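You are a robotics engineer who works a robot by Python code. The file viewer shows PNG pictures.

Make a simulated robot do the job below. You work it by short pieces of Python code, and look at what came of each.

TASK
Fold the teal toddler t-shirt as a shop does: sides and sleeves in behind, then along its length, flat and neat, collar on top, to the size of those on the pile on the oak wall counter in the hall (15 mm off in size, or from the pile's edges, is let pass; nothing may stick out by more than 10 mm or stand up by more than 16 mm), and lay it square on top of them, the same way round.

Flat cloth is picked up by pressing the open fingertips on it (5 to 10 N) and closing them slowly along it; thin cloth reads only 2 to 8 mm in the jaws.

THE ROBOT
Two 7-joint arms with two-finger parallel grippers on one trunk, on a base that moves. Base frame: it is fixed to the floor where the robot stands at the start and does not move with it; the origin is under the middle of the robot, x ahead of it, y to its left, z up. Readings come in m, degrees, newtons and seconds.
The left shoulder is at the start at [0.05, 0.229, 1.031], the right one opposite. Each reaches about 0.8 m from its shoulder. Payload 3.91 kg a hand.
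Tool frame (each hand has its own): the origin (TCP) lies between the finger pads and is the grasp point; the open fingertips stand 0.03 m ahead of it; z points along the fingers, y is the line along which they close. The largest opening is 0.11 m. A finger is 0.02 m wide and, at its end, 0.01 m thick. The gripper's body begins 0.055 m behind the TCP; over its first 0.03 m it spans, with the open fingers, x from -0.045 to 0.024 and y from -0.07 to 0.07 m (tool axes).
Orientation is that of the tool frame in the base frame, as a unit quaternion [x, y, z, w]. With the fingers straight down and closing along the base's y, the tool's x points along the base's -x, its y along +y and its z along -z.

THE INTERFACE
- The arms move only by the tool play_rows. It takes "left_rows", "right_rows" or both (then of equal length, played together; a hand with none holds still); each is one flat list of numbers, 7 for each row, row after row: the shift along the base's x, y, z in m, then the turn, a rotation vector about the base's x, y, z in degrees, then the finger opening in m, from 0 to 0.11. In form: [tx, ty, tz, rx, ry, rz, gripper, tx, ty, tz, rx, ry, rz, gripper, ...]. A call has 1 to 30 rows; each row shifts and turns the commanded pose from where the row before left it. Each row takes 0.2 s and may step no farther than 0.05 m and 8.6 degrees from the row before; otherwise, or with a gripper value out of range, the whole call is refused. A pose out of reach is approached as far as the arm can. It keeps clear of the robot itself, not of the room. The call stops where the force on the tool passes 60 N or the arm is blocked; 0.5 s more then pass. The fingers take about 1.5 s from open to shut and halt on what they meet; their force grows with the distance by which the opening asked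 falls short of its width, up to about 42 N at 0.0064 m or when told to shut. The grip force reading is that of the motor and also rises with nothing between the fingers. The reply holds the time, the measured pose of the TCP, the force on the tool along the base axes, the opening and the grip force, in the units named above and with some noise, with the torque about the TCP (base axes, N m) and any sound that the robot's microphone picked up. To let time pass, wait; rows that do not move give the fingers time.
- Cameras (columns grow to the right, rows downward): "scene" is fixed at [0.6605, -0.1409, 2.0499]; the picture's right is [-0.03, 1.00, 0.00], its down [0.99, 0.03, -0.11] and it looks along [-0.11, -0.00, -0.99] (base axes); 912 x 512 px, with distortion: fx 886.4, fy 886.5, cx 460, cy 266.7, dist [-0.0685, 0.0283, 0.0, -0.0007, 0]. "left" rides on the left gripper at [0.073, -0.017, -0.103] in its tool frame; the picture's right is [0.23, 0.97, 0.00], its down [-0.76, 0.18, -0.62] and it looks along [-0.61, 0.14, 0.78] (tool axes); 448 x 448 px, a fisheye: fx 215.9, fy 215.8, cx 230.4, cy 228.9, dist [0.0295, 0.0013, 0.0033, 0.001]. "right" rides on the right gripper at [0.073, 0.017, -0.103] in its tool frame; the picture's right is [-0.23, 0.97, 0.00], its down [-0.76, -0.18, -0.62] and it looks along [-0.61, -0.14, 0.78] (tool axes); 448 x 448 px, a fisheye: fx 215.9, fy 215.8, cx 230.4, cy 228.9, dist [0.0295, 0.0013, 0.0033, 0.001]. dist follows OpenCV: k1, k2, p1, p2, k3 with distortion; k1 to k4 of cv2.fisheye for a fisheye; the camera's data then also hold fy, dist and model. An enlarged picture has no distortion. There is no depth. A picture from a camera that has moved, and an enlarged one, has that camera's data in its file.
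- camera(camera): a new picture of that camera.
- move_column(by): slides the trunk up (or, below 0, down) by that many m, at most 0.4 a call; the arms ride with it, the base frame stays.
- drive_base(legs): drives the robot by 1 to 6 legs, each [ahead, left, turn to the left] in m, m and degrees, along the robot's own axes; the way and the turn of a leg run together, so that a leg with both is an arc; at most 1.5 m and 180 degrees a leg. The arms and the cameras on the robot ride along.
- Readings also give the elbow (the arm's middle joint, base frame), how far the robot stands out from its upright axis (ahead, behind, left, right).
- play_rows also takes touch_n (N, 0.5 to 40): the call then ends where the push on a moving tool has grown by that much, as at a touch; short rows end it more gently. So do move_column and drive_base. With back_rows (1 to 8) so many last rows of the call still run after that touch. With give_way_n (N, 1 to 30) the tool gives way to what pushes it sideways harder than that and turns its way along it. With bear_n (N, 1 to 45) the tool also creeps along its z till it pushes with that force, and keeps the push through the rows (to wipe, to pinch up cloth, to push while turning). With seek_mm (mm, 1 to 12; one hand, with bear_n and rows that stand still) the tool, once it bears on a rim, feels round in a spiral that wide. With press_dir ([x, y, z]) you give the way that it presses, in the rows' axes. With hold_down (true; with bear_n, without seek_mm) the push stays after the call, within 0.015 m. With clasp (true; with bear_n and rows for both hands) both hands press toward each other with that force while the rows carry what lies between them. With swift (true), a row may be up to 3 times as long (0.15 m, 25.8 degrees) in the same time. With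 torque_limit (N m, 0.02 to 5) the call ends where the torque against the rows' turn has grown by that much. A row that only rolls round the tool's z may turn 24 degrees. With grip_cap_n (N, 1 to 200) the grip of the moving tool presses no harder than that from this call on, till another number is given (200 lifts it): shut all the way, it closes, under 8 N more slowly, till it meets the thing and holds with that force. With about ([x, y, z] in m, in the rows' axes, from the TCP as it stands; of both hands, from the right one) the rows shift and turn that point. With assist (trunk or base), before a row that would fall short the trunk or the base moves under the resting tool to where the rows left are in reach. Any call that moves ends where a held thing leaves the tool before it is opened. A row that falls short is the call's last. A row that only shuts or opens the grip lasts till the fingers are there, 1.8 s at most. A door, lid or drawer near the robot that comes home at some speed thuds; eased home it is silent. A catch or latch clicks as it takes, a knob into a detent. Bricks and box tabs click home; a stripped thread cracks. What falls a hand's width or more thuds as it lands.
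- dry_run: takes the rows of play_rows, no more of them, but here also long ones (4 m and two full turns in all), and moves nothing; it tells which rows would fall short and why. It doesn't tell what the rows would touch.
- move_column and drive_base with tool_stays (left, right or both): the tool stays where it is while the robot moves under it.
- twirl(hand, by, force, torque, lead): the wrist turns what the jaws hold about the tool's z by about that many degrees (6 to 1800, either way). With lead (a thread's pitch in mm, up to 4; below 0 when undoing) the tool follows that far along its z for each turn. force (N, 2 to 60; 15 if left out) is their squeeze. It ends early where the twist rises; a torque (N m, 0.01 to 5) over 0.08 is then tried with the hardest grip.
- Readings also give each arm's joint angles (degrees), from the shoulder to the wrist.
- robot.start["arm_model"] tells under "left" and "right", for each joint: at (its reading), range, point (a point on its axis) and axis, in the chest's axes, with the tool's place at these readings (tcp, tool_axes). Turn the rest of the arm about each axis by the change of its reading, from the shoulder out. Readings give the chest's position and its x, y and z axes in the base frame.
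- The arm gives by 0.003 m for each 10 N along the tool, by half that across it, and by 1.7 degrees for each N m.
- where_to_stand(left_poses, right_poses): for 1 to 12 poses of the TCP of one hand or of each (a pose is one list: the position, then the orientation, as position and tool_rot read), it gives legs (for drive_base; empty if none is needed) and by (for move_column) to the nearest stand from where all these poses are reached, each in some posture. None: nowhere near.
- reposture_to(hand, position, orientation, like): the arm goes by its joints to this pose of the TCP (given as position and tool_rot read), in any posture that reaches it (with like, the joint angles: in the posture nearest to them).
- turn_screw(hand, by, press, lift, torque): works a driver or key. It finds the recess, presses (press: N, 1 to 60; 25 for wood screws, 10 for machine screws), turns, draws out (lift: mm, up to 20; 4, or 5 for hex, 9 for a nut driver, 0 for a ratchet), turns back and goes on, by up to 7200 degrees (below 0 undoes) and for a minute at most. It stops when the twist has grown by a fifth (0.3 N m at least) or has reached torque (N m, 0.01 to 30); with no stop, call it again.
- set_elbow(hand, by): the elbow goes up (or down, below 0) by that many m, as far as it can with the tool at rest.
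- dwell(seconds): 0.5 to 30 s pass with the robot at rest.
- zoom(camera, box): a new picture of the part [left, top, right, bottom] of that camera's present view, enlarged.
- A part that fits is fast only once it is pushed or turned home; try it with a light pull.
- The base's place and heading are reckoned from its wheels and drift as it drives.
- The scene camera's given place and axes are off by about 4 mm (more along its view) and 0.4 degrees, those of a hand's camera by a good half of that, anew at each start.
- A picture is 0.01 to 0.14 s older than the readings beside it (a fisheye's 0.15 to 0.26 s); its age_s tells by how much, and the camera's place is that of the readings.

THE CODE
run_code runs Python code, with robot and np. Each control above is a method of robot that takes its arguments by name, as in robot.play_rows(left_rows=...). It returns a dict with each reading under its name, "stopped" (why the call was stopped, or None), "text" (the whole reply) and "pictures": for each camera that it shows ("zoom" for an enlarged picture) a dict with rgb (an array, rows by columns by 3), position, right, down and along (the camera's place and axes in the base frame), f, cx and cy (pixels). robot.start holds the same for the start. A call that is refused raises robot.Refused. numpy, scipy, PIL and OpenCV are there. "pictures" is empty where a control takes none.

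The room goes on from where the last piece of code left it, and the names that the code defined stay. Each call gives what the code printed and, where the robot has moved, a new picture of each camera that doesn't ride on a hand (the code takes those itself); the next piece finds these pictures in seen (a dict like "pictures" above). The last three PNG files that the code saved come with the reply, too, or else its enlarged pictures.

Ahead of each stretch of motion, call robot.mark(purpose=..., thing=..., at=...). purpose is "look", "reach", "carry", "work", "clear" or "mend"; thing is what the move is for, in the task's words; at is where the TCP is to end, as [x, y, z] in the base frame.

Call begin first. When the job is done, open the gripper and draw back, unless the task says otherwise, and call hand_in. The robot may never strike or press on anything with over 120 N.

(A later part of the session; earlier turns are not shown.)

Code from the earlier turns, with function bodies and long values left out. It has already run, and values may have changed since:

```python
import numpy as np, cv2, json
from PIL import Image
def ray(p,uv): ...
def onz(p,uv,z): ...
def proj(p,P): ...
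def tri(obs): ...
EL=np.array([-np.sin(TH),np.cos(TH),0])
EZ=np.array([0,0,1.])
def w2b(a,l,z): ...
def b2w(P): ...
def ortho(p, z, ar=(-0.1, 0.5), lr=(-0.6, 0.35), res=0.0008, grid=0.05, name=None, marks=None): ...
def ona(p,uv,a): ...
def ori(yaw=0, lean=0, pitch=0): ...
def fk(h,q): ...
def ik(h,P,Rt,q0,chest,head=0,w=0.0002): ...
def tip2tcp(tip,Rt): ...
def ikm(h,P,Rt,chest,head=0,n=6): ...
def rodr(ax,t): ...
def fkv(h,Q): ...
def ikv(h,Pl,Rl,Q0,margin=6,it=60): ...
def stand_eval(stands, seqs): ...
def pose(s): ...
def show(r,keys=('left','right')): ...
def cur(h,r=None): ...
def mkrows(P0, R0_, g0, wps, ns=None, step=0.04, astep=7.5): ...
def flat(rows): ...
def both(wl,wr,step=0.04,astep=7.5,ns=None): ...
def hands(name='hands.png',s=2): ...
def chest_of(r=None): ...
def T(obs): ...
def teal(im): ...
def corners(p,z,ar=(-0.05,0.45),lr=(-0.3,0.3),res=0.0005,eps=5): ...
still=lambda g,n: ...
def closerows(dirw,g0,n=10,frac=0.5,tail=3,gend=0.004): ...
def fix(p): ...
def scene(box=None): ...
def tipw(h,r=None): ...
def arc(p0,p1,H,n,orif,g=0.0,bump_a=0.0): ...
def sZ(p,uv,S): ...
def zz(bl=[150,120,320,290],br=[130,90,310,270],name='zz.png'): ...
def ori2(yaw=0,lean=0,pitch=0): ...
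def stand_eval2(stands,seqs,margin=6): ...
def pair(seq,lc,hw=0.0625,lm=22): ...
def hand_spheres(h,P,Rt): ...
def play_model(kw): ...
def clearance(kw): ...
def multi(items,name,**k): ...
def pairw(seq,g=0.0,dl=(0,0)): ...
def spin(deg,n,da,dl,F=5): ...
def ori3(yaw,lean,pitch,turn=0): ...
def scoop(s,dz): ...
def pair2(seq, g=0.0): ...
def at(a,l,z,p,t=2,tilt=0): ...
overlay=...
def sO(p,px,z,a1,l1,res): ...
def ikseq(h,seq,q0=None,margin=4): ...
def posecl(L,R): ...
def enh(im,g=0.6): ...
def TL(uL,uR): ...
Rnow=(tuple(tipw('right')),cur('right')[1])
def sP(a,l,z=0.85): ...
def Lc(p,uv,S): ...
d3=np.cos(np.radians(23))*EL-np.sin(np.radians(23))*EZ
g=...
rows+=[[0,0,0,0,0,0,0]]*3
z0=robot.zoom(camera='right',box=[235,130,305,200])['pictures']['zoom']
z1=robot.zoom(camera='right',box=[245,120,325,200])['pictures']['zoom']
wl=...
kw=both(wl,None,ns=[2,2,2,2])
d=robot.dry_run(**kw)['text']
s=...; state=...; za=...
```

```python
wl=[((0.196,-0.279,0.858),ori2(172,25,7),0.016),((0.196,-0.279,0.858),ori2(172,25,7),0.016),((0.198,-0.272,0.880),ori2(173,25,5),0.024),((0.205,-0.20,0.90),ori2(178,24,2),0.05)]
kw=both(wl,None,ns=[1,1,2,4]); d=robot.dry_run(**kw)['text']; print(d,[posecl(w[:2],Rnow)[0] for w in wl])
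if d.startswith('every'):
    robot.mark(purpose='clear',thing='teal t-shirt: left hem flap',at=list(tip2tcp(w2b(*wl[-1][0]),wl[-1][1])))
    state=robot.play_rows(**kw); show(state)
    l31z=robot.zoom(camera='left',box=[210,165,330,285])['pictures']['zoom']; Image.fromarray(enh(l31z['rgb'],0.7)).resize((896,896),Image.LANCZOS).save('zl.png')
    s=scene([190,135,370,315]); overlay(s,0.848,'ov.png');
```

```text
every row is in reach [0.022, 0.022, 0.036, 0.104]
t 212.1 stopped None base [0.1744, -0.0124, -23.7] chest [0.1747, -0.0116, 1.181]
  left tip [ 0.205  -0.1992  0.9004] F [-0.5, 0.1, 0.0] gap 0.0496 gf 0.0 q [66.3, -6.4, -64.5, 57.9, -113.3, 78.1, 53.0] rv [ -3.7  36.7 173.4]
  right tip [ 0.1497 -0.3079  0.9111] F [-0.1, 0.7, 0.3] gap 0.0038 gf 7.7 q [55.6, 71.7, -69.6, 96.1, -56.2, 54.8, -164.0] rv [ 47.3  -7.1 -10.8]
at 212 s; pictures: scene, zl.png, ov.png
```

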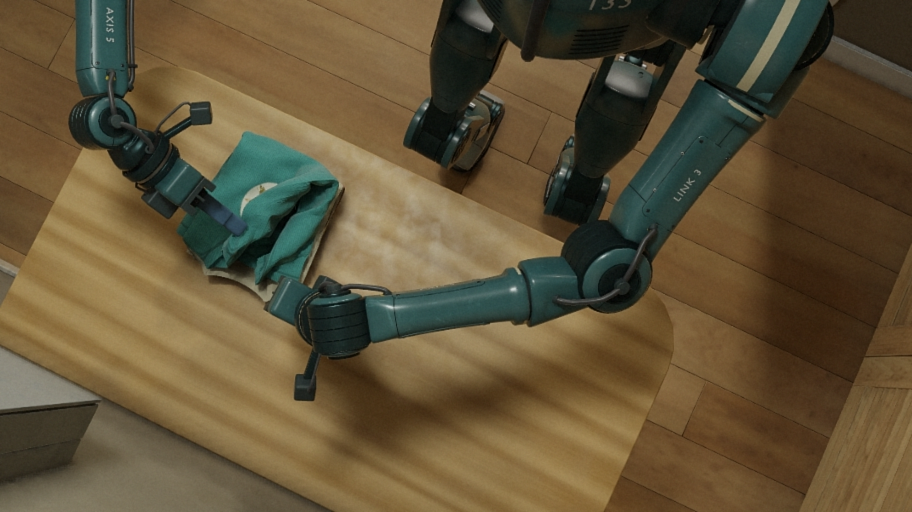

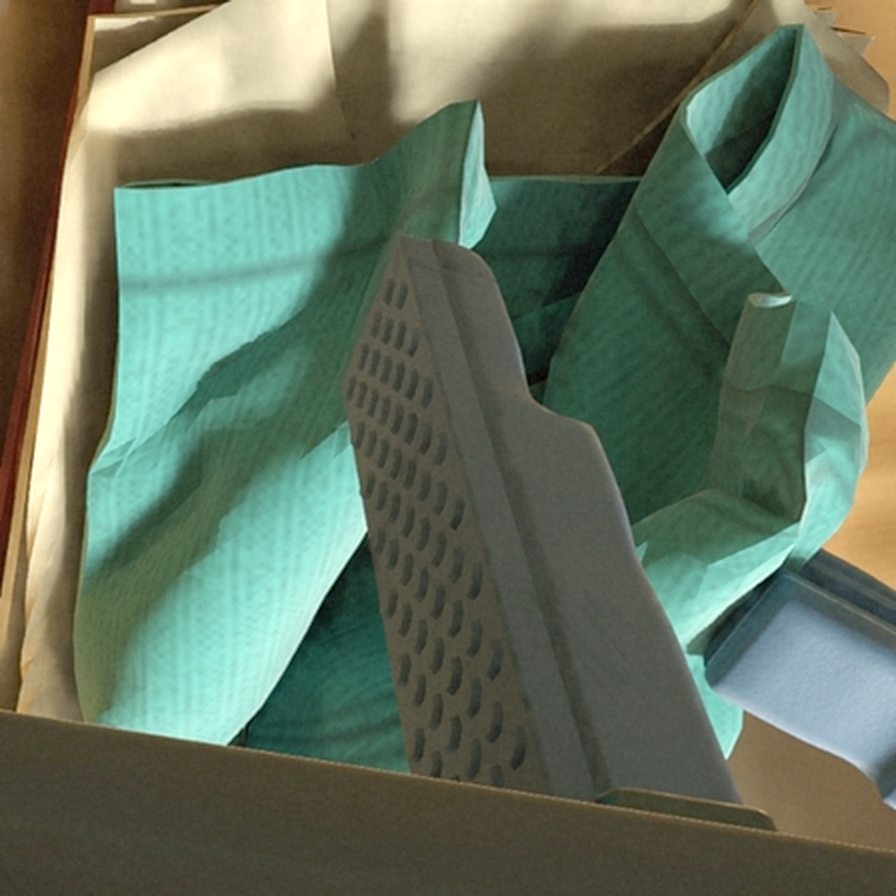

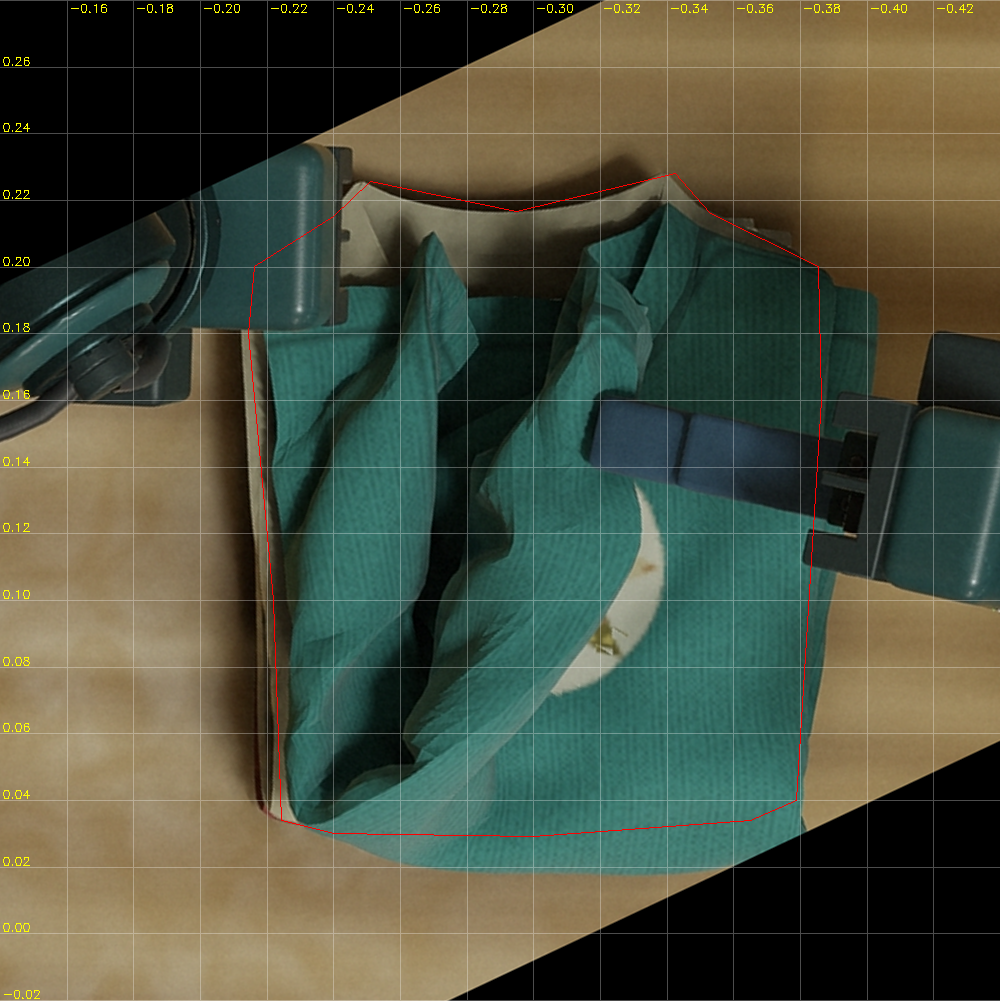

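```python
s=scene([245,170,360,300]); ortho(s,0.85,(0.04,0.22),(-0.33,-0.19),0.00018,0.01,'o_s.png')
im=np.array(Image.open('o_s.png')); Image.fromarray(enh(im,0.7)).save('o_s.png')
print('corner',T([sP(0.2105,-0.2697,0.848),Lc(l31z,(480,100),896)]))
print('inner pt',T([sP(0.177,-0.2833,0.848),Lc(l31z,(496,210),896)]))
print('roll kink',T([sP(0.138,-0.222,0.848),Lc(l31z,(92,470),896)]))
seam=np.array([(0.16,-0.2705),(0.14,-0.2705),(0.12,-0.269),(0.11,-0.2675),(0.10,-0.2655),(0.09,-0.263),(0.08,-0.2635)])
for uv in [(365,520),(335,575),(305,640),(270,695),(235,738)]:
    p_,u=Lc(l31z,uv,896); out=[]
    for z in np.arange(0.83,0.90,0.001):
        X=onz(p_,u,z)[0]; q=b2w(onz(s,proj(s,X)[0],0.848)[0]); out.append((abs(q[1]-np.interp(q[0],seam[::-1,0],seam[::-1,1])),z,np.round(b2w(X),3)))
    print(uv,min(out,key=lambda o:o[0])[2])
print(b2w(l31z['position']))
zr=robot.zoom(camera='right',box=[190,20,310,140])['pictures']['zoom']; Image.fromarray(enh(zr['rgb'],0.8)).resize((896,896),Image.LANCZOS).save('zr.png')
```

```text
corner (array([ 0.2102, -0.2647,  0.8682]), [array([ 0., -0.]), array([ 0., -0.])])
inner pt (array([ 0.1811, -0.2856,  0.8519]), [array([-13.9,   6.4]), array([-13.2,  10.7])])
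roll kink (array([ 0.1392, -0.2241,  0.8503]), [array([-8.1, -0.2]), array([-8.2,  2.9])])
(365, 520) [ 0.142 -0.264  0.874]
(335, 575) [ 0.129 -0.264  0.872]
(305, 640) [ 0.115 -0.262  0.872]
(270, 695) [ 0.1  -0.26  0.87]
(235, 738) [ 0.086 -0.259  0.866]
[ 0.275  -0.1317  1.019 ]
at 212 s; pictures: o_s.png, zr.png
```

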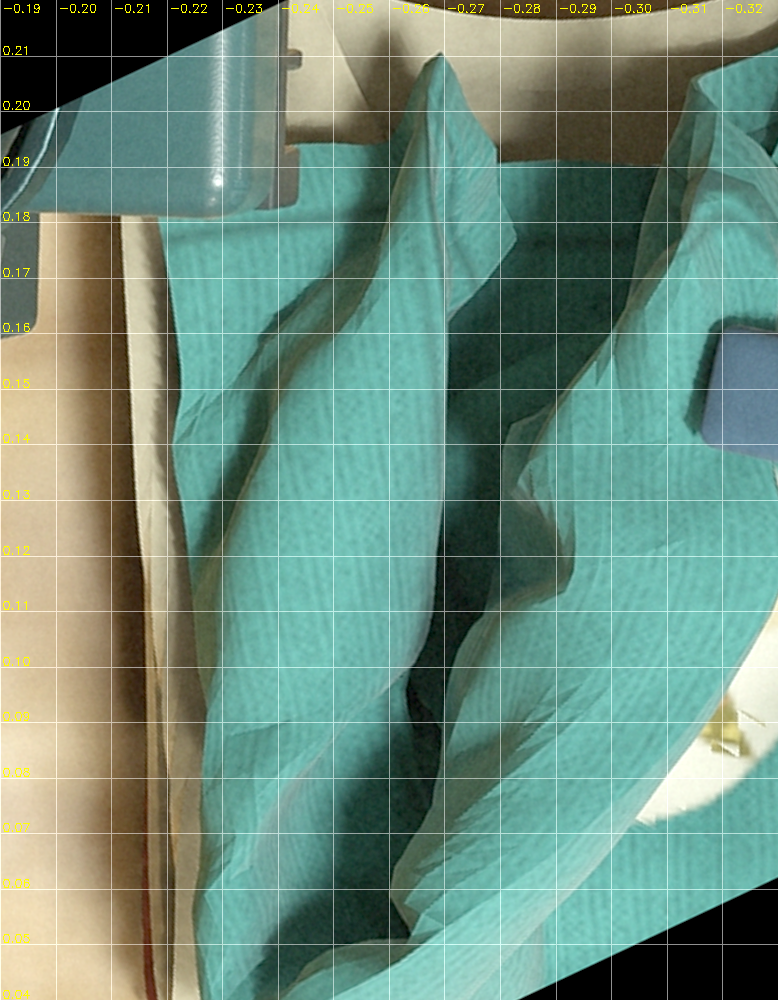

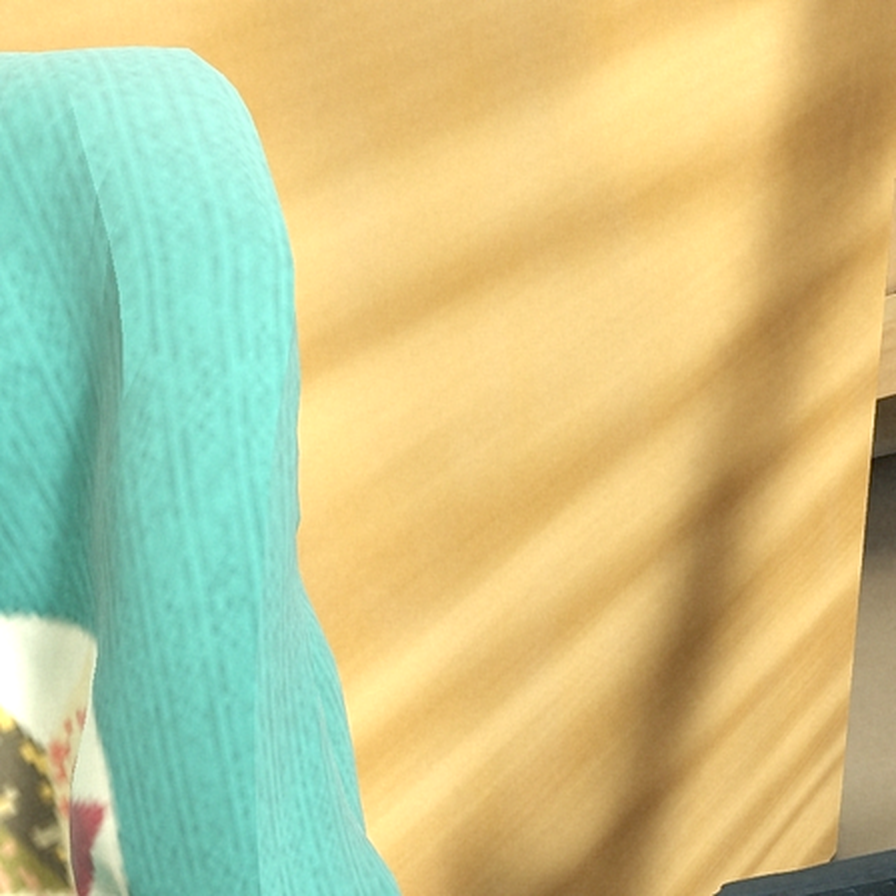

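```python
wl=[((0.193,-0.225,0.872),ori2(176,28,4),0.0),((0.188,-0.243,0.8565),ori2(175,32,5),0.0),((0.187,-0.272,0.855),ori2(174,35,6),0.0),((0.186,-0.297,0.854),ori2(173,37,7),0.0)]
wr=[((0.150,-0.308,0.912),Rnow[1],0.0),((0.150,-0.308,0.912),Rnow[1],0.0),((0.149,-0.312,0.914),Rnow[1],0.0),((0.148,-0.316,0.917),Rnow[1],0.0)]
kw=both(wl,wr,ns=[3,3,4,4]); d=robot.dry_run(**kw)['text']; print(d,clearance(kw))
if d.startswith('every'):
    robot.mark(purpose='mend',thing='teal t-shirt: smooth the left hem flap flat',at=list(tip2tcp(w2b(*wl[-1][0]),wl[-1][1])))
    state=robot.play_rows(**kw); show(state)
    za=robot.zoom(camera='left',box=[130,145,290,305])['pictures']['zoom']; Image.fromarray(enh(za['rgb'],0.7)).resize((896,896),Image.LANCZOS).save('zl.png')
    s=scene([190,135,370,315]); overlay(s,0.848,'ov.png');
```

```text
every row is in reach hands 0.025 (row 14), wall 0.142
t 215.3 stopped None base [0.1744, -0.0124, -23.7] chest [0.1749, -0.0115, 1.181]
  left tip [ 0.1858 -0.2973  0.8543] F [-1.1, 0.7, -0.3] gap 0.0 gf 32.4 q [59.0, -15.7, -66.7, 48.5, -116.3, 57.3, 43.0] rv [-13.4  53.3 161.9]
  right tip [ 0.1493 -0.3159  0.9172] F [0.1, 0.8, 0.1] gap 0.0038 gf 7.4 q [55.8, 72.6, -69.0, 95.8, -55.3, 56.1, -164.7] rv [ 47.2  -7.1 -10.8]
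at 216 s; pictures: scene, zl.png, ov.png
```

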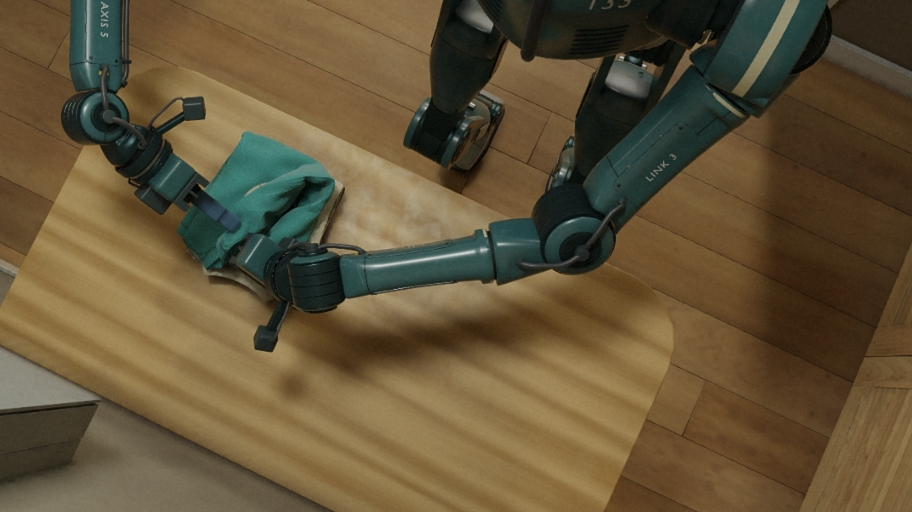

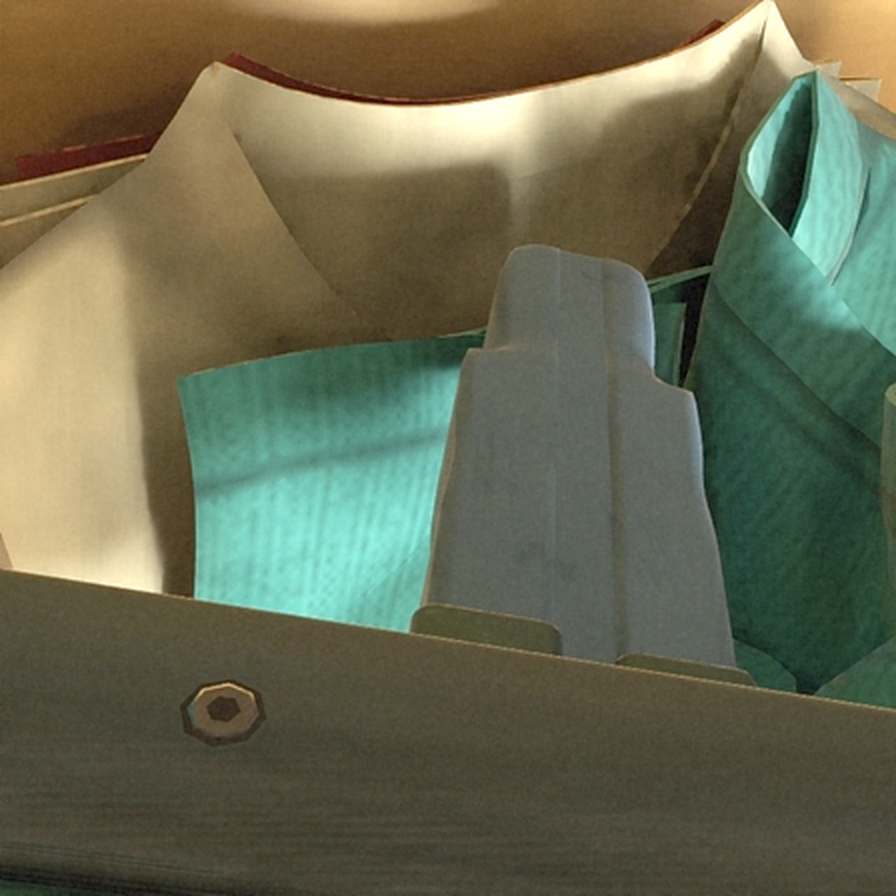

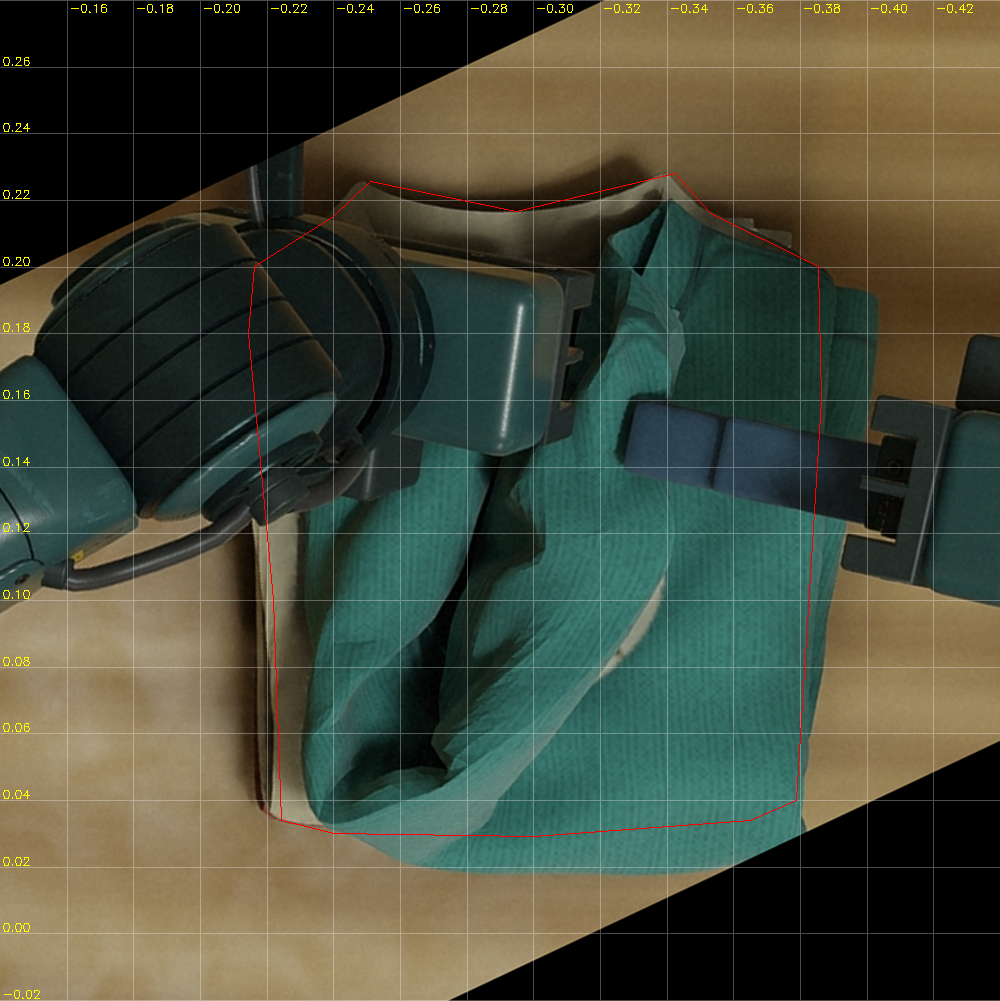

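```python
wl=[((0.186,-0.296,0.8500),ori2(173,37,7),0.0),((0.187,-0.270,0.8500),ori2(174,36,6),0.0)]
kw=both(wl,None,ns=[1,5]); d=robot.dry_run(**kw)['text']; print(d)
if d.startswith('every'):
    state=robot.play_rows(**kw); show(state)
    za=robot.zoom(camera='left',box=[150,145,310,305])['pictures']['zoom']; Image.fromarray(enh(za['rgb'],0.7)).resize((896,896),Image.LANCZOS).save('zl.png')
    s=scene([190,135,370,315]); overlay(s,0.848,'ov.png');
```

```text
every row is in reach
t 221.7 stopped None base [0.1744, -0.0124, -23.7] chest [0.1748, -0.0113, 1.181]
  left tip [ 0.1874 -0.2698  0.8509] F [-1.1, -1.0, 2.1] gap 0.0 gf 32.4 q [58.0, -10.9, -66.4, 53.9, -115.4, 59.6, 44.9] rv [-11.1  53.2 163.8]
  right tip [ 0.149  -0.3157  0.9173] F [0.0, 0.8, 0.2] gap 0.0038 gf 7.7 q [55.8, 72.6, -69.0, 95.9, -55.3, 56.1, -164.7] rv [ 47.2  -7.1 -10.8]
at 223 s; pictures: scene, zl.png, ov.png
```

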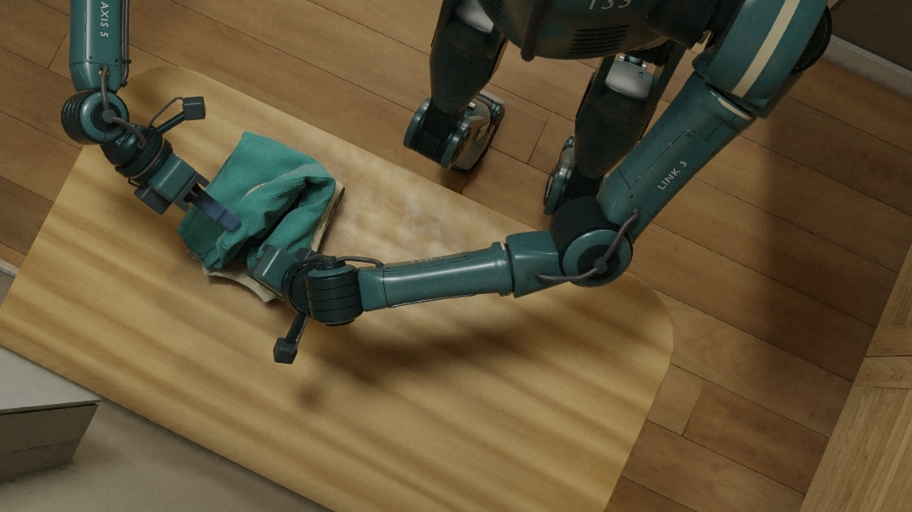

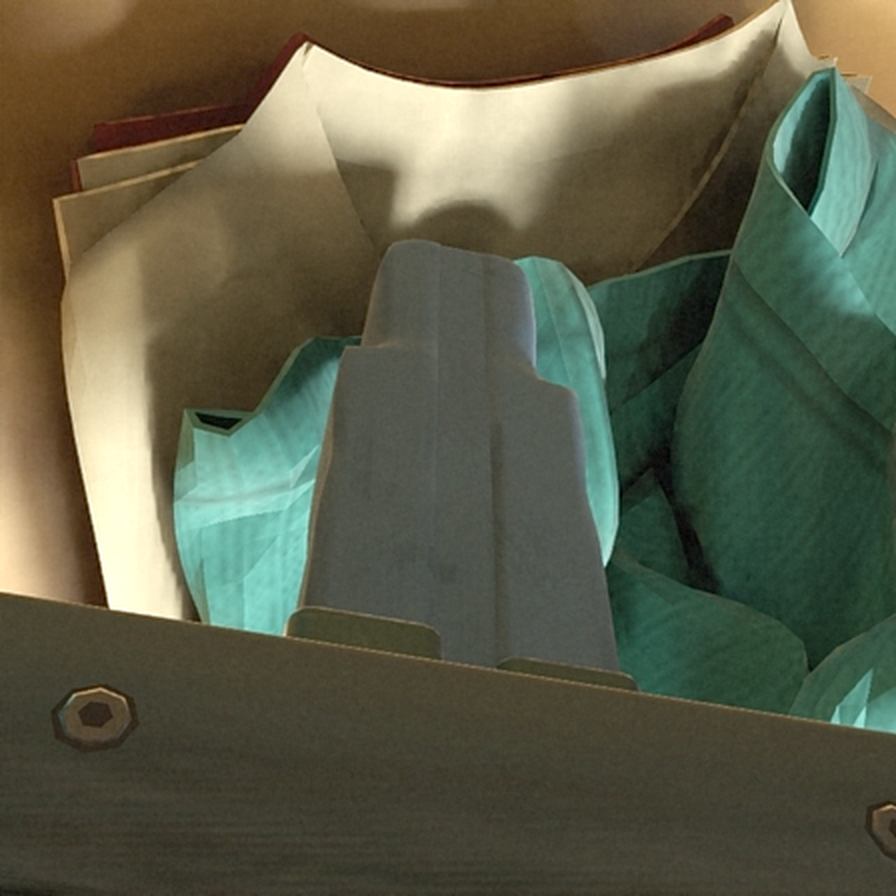

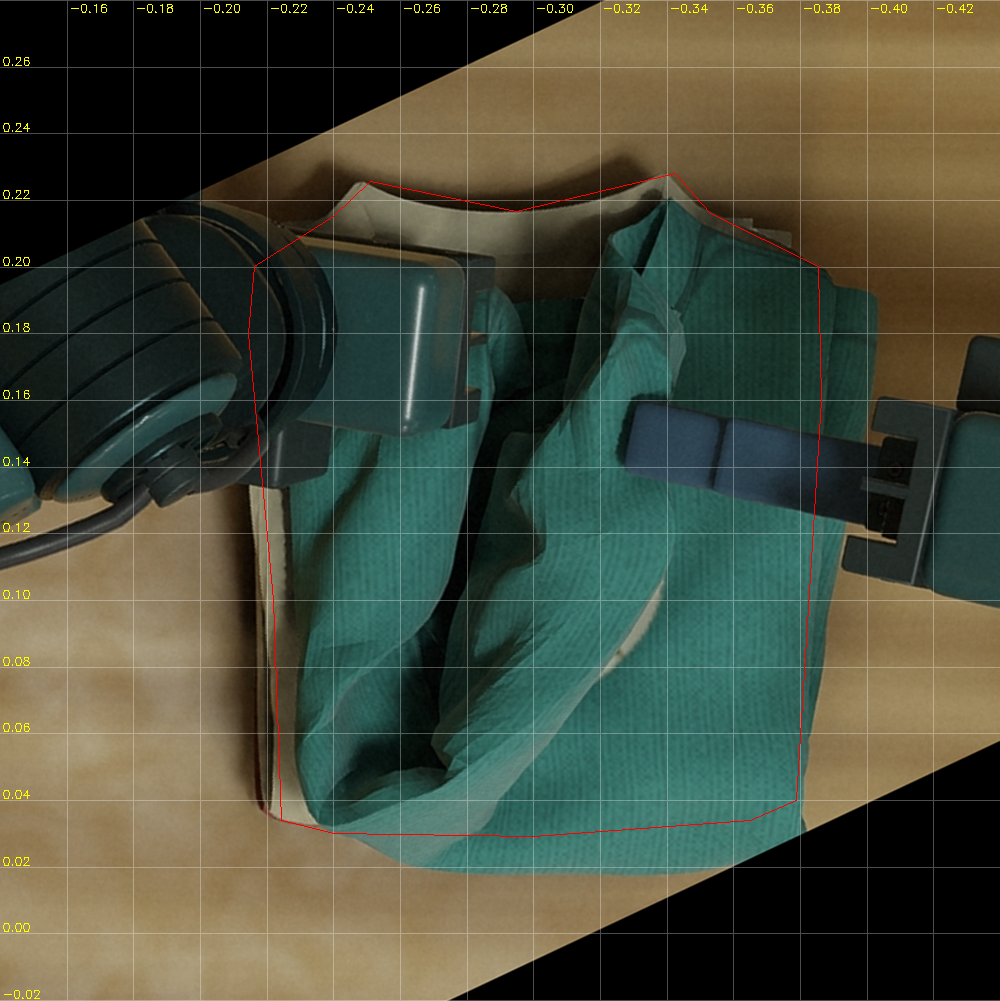

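```python
wl=[((0.188,-0.271,0.868),ori2(174,35,6),0.0),((0.205,-0.205,0.895),ori2(178,28,3),0.0)]
kw=both(wl,None,ns=[2,4]); d=robot.dry_run(**kw)['text']; print(d)
robot.mark(purpose='clear',thing='teal t-shirt: left hem flap',at=list(tip2tcp(w2b(*wl[-1][0]),wl[-1][1])))
state=robot.play_rows(**kw); show(state)
l32z=robot.zoom(camera='left',box=[210,155,340,285])['pictures']['zoom']; Image.fromarray(enh(l32z['rgb'],0.7)).resize((896,896),Image.LANCZOS).save('zl.png')
s=scene([245,170,360,300]); ortho(s,0.85,(0.04,0.22),(-0.33,-0.19),0.00018,0.01,'o_s.png')
im=np.array(Image.open('o_s.png')); Image.fromarray(enh(im,0.7)).save('o_s.png')
```

```text
every row is in reach
t 228.1 stopped None base [0.1744, -0.0124, -23.7] chest [0.1749, -0.0114, 1.181]
  left tip [ 0.2041 -0.2046  0.8938] F [-1.1, 0.3, -0.5] gap 0.0 gf 32.5 q [64.4, -4.5, -65.1, 60.5, -112.5, 73.4, 52.4] rv [ -5.6  42.6 171.7]
  right tip [ 0.149  -0.3158  0.9172] F [0.0, 0.9, 0.1] gap 0.0038 gf 8.0 q [55.8, 72.6, -69.0, 95.9, -55.3, 56.1, -164.6] rv [ 47.2  -7.1 -10.8]
at 229 s; pictures: scene, zl.png, o_s.png
```

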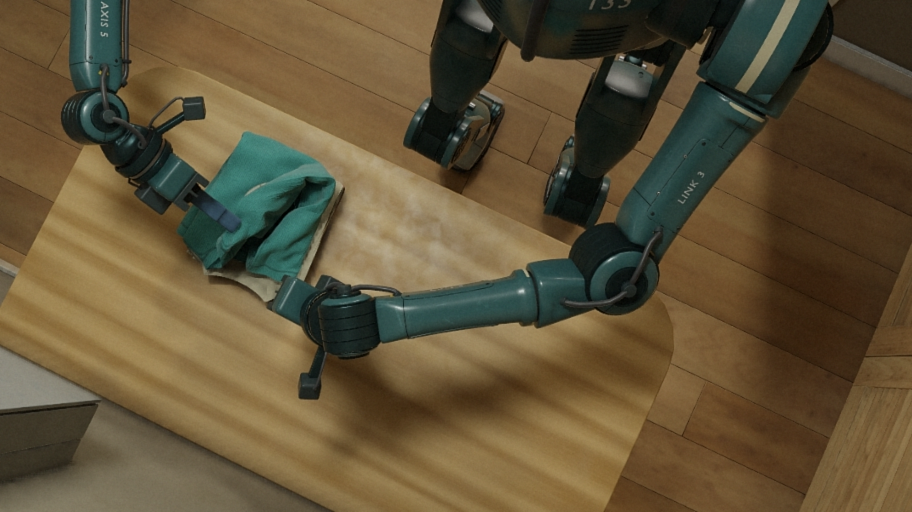

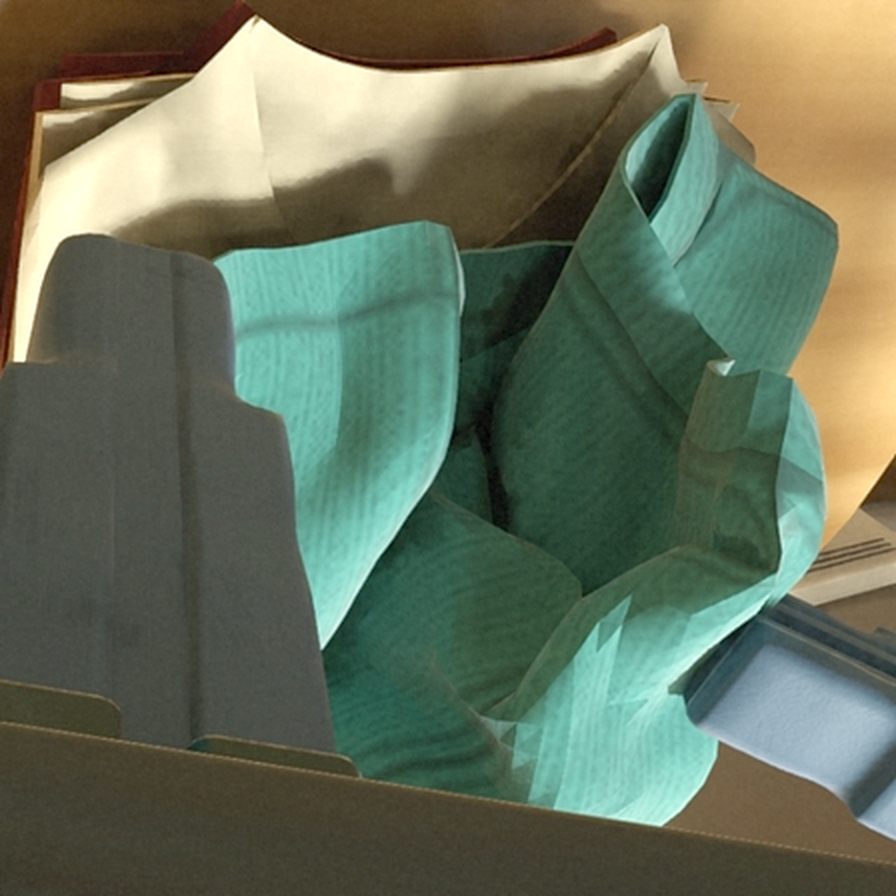

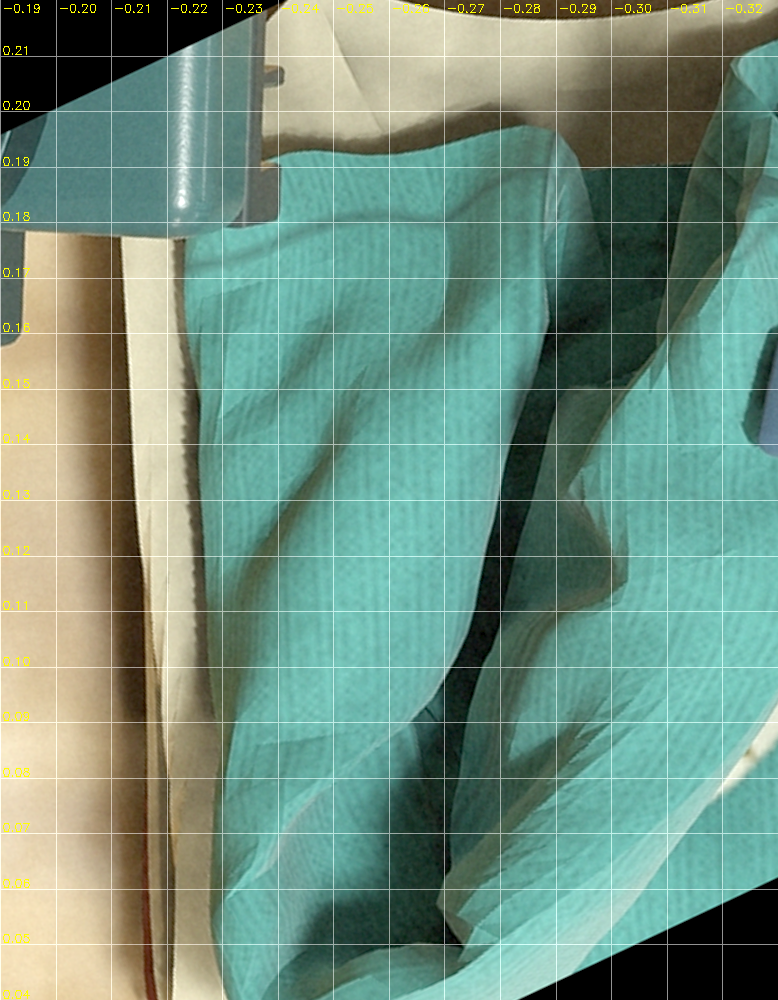

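```python
seam=np.array([(0.195,-0.2885),(0.18,-0.288),(0.163,-0.2885),(0.15,-0.2855),(0.14,-0.282),(0.13,-0.2795),(0.12,-0.2775),(0.11,-0.2755),(0.10,-0.2715),(0.09,-0.264)])
for uv in [(450,228),(459,300),(457,400),(438,475),(390,540),(355,600),(328,645)]:
    p_,u=Lc(l32z,uv,896); out=[]
    for z in np.arange(0.83,0.90,0.001):
        X=onz(p_,u,z)[0]; q=b2w(onz(s,proj(s,X)[0],0.85)[0]); out.append((abs(q[1]-np.interp(q[0],seam[::-1,0],seam[::-1,1])),z,np.round(b2w(X),3)))
    print(uv,min(out,key=lambda o:o[0])[2])
print('corner',T([sP(0.1975,-0.285),Lc(l32z,(425,221),896)]))
print('pile tip',T([sP(0.226,-0.2487,0.848),Lc(l32z,(255,16),896)]))
print('sleeve pt',T([sP(0.150,-0.290),Lc(l32z,(435,495),896)]))
s2=scene([190,135,370,315]); overlay(s2,0.85,'ov.png');
```

```text
(450, 228) [ 0.197 -0.286  0.86 ]
(459, 300) [ 0.189 -0.284  0.869]
(457, 400) [ 0.176 -0.281  0.878]
(438, 475) [ 0.163 -0.28   0.88 ]
(390, 540) [ 0.148 -0.277  0.878]
(355, 600) [ 0.136 -0.273  0.878]
(328, 645) [ 0.125 -0.271  0.877]
corner (array([ 0.1973, -0.283 ,  0.8571]), [array([ 0.5, -0.2]), array([ 0.4, -0.4])])
pile tip (array([ 0.2258, -0.249 ,  0.8458]), [array([ 0.8, -0.5]), array([ 0.7, -0.9])])
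sleeve pt (array([ 0.1526, -0.2851,  0.8751]), [array([-6.9,  2.4]), array([-5.7,  4.2])])
at 233 s; pictures: ov.png
```

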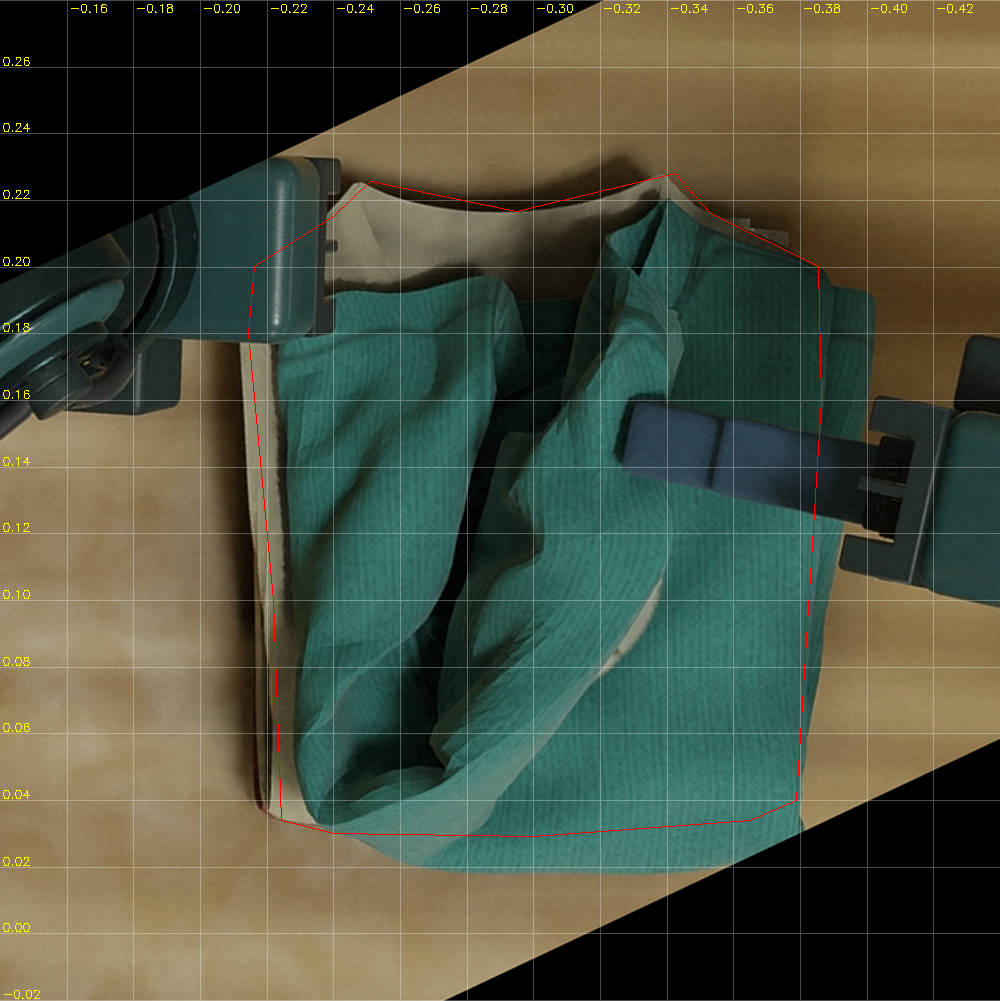

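```python
Rnow=(tuple(tipw('right')),cur('right')[1])
wl=[((0.160,-0.245,0.893),ori2(180,40,2),0.0),((0.147,-0.263,0.880),ori2(180,46,2),0.0),((0.145,-0.277,0.859),ori2(180,48,2),0.0),((0.145,-0.277,0.859),ori2(180,48,2),0.0)]
wr=[(Rnow[0],Rnow[1],0.0)]*3+[((0.160,-0.285,0.899),ori2(-10,-36,12),0.0)]
kw=both(wl,wr,ns=[3,2,3,5]); d=robot.dry_run(**kw)['text']; print(d,clearance(kw),posecl(wl[-1][:2],wr[-1][:2]))
if d.startswith('every'):
    robot.mark(purpose='mend',thing='teal t-shirt: hold the hem flap down and bring the shoulder back over it',at=list(tip2tcp(w2b(*wl[-1][0]),wl[-1][1])))
    state=robot.play_rows(**kw); show(state)
    za=robot.zoom(camera='left',box=[150,135,330,315])['pictures']['zoom']; Image.fromarray(enh(za['rgb'],0.7)).resize((896,896),Image.LANCZOS).save('zl.png')
    s=scene([190,135,370,315]); overlay(s,0.85,'ov.png');
```

```text
every row is in reach hands 0.022 (row 13), wall 0.154 (0.022, 0.865, 0.925)
t 236.8 stopped None base [0.1744, -0.0124, -23.7] chest [0.1747, -0.0112, 1.1806]
  left tip [ 0.1453 -0.2776  0.8594] F [-1.5, 0.9, -0.3] gap 0.0 gf 32.3 q [49.0, -5.2, -62.3, 67.0, -113.5, 55.6, 51.0] rv [ -2.9  73.1 163.8]
  right tip [ 0.1599 -0.2855  0.8992] F [-0.1, 0.8, 0.4] gap 0.0038 gf 7.6 q [60.8, 66.7, -72.6, 99.3, -73.0, 56.1, -152.8] rv [36.9 -8.5 -6.3]
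at 237 s; pictures: scene, zl.png, ov.png
```

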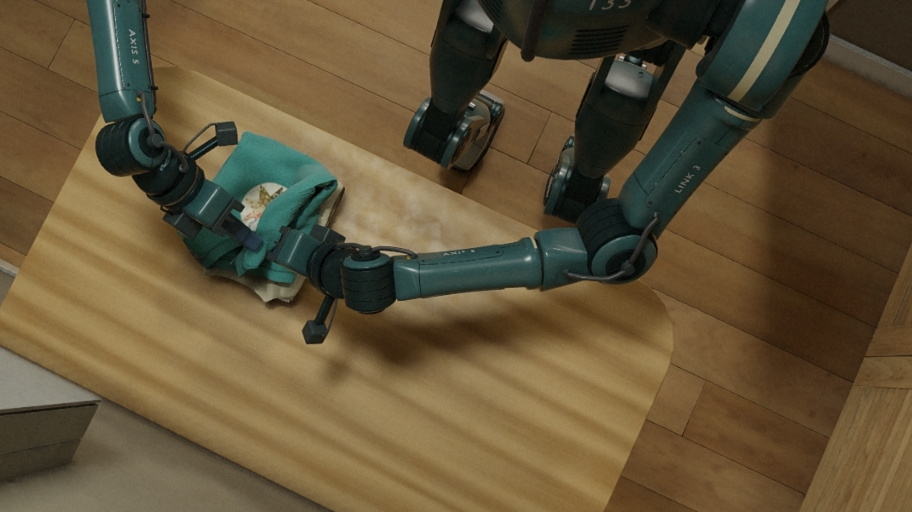

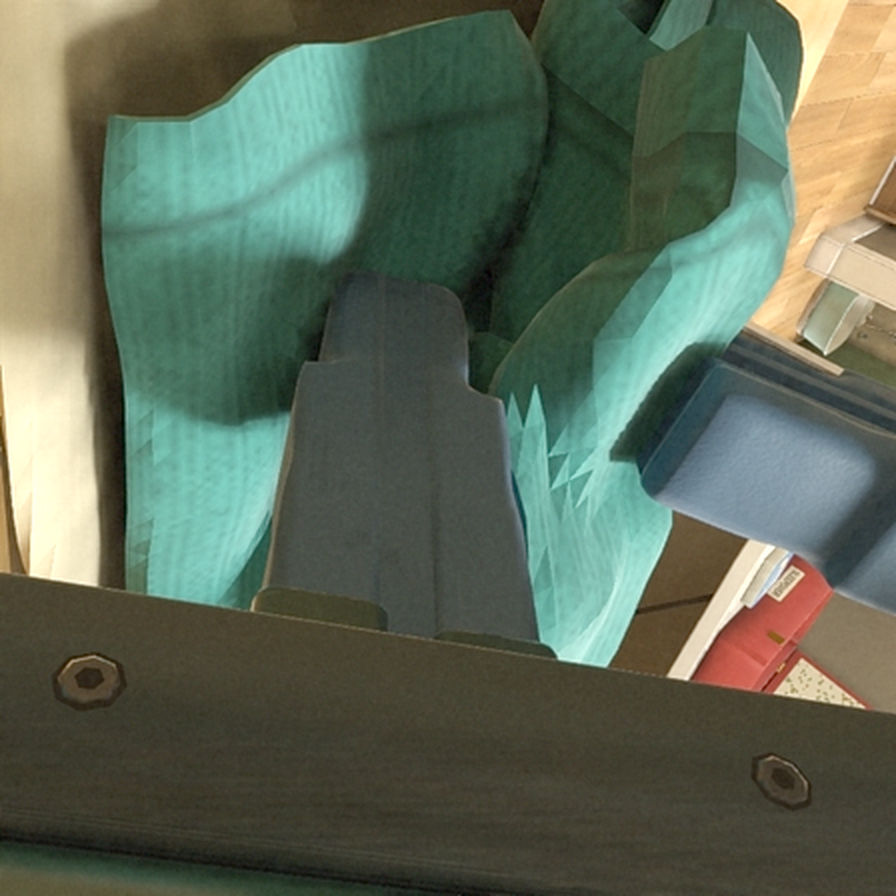

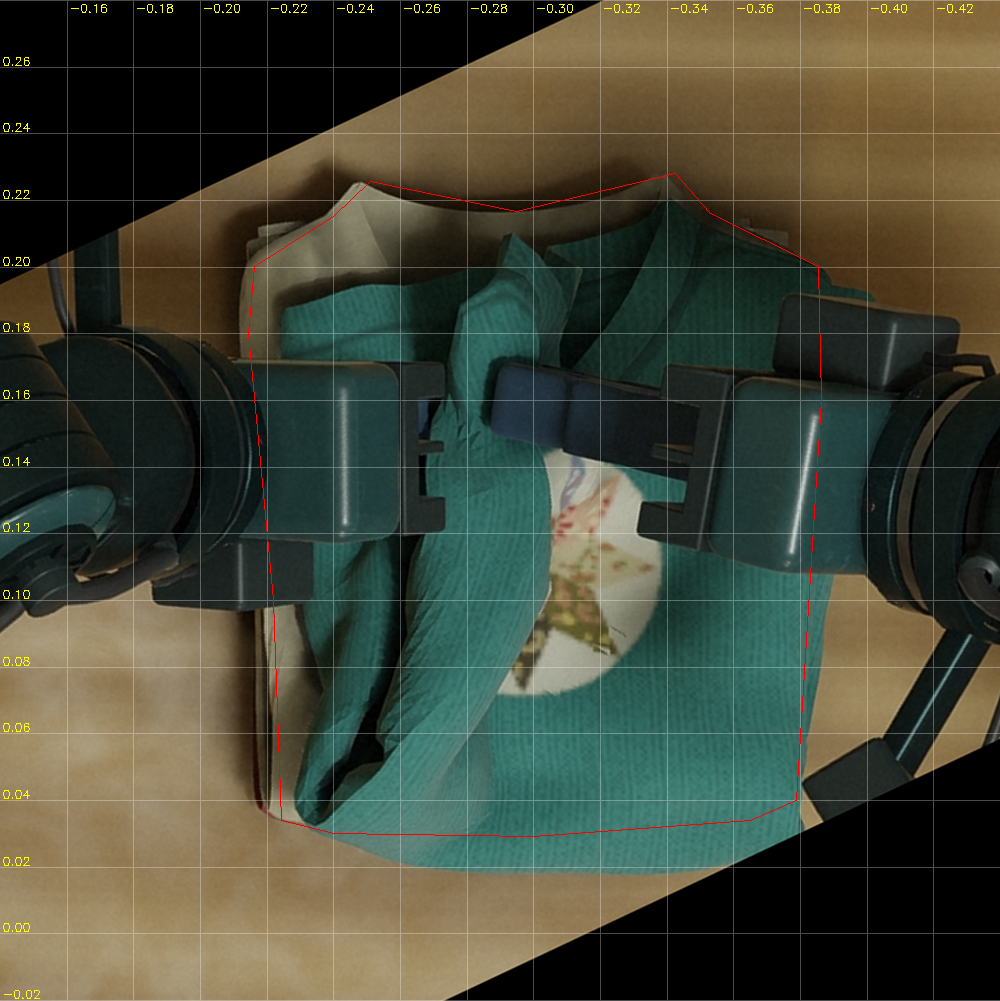

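```python
s=scene([275,160,365,260]); ortho(s,0.855,(0.01,0.15),(-0.31,-0.19),0.00014,0.01,'o_s.png')
im=np.array(Image.open('o_s.png')); Image.fromarray(enh(im,0.65)).save('o_s.png')
zr=robot.zoom(camera='right',box=[170,20,330,180])['pictures']['zoom']; Image.fromarray(enh(zr['rgb'],0.8)).resize((896,896),Image.LANCZOS).save('zr.png')
```

```text
at 237 s; pictures: o_s.png, zr.png
```

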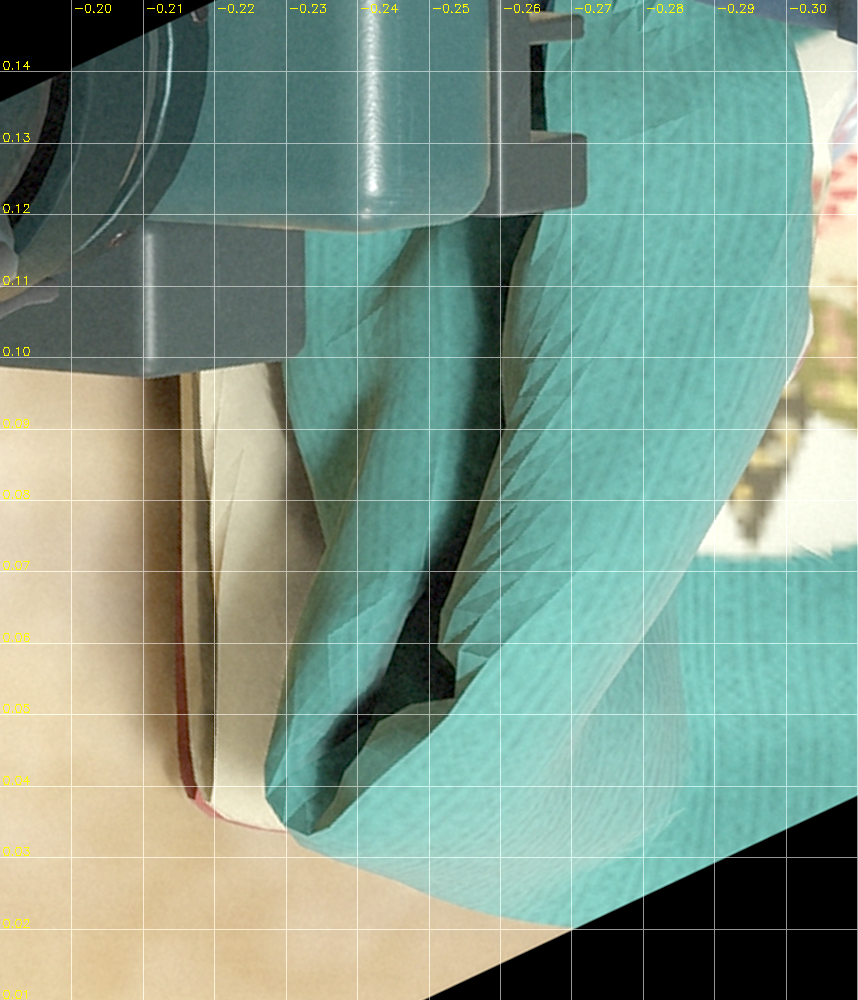

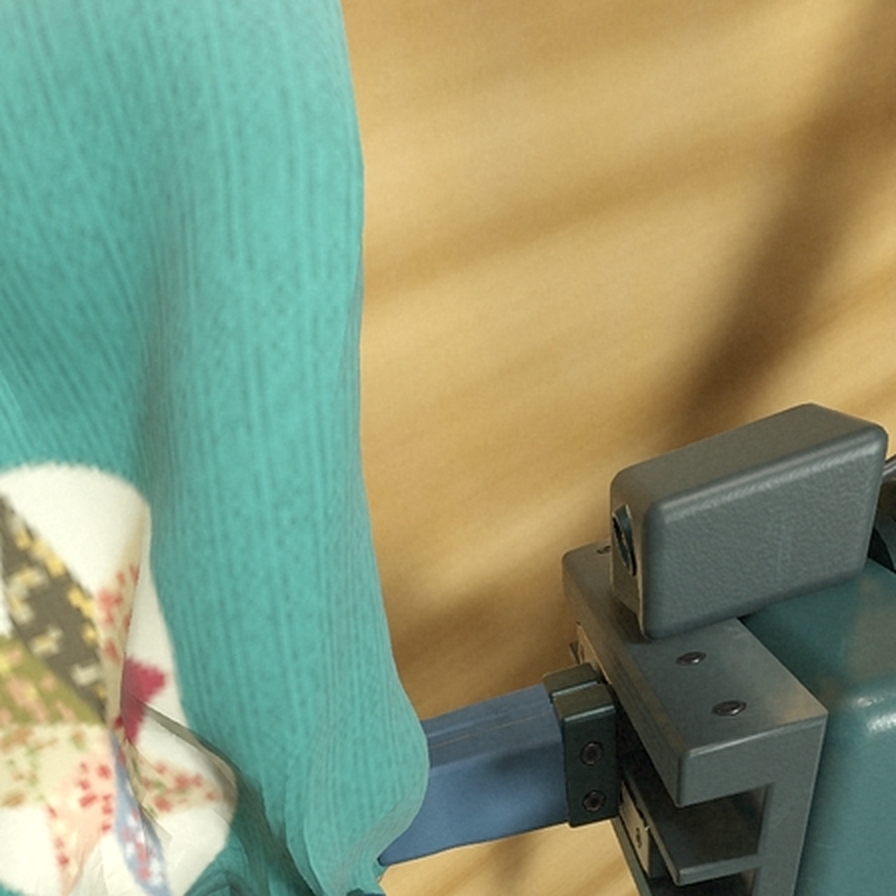

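```python
wl=[((0.145,-0.255,0.868),ori2(180,48,2),0.0),((0.148,-0.20,0.885),ori2(182,45,2),0.03),((0.15,-0.135,0.89),ori2(186,40,0),0.06),((0.15,-0.11,0.885),ori2(190,38,0),0.07)]
wr=[((0.162,-0.281,0.894),ori2(-9,-34,11),0.0),((0.168,-0.266,0.880),ori2(-5,-24,8),0.0),((0.173,-0.254,0.866),ori2(-2,-11,4),0.0),((0.176,-0.2495,0.856),ori2(0,-2,1),0.0)]
kw=both(wl,wr,ns=[3,3,3,3]); d=robot.dry_run(**kw)['text']; print(d,clearance(kw),posecl(wl[-1][:2],wr[-1][:2]))
if d.startswith('every'):
    robot.mark(purpose='mend',thing='teal t-shirt: lay the left shoulder back',at=list(tip2tcp(w2b(*wr[-1][0]),wr[-1][1])))
    state=robot.play_rows(**kw); show(state)
    l33,r33=hands()
    za,zb=zz([200,150,330,280],[150,90,320,260])
```

```text
every row is in reach hands 0.023 (row 1), wall 0.190 (0.067, 0.911, 0.926)
t 239.7 stopped None base [0.1744, -0.0124, -23.7] chest [0.1747, -0.0115, 1.1814]
  left tip [ 0.1502 -0.1103  0.8847] F [-1.3, 0.5, -0.6] gap 0.0701 gf 0.0 q [50.2, 17.8, -57.5, 89.6, -107.5, 72.3, 64.7] rv [  -4.8  -55.7 -161.2]
  right tip [ 0.1758 -0.2492  0.8566] F [-0.2, 0.5, 1.2] gap 0.0035 gf 7.0 q [74.7, 42.4, -87.3, 92.1, -101.0, 81.1, -130.2] rv [ 1.8 -0.6  0.2]
at 240 s; pictures: scene, hands.png, zz.png
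```

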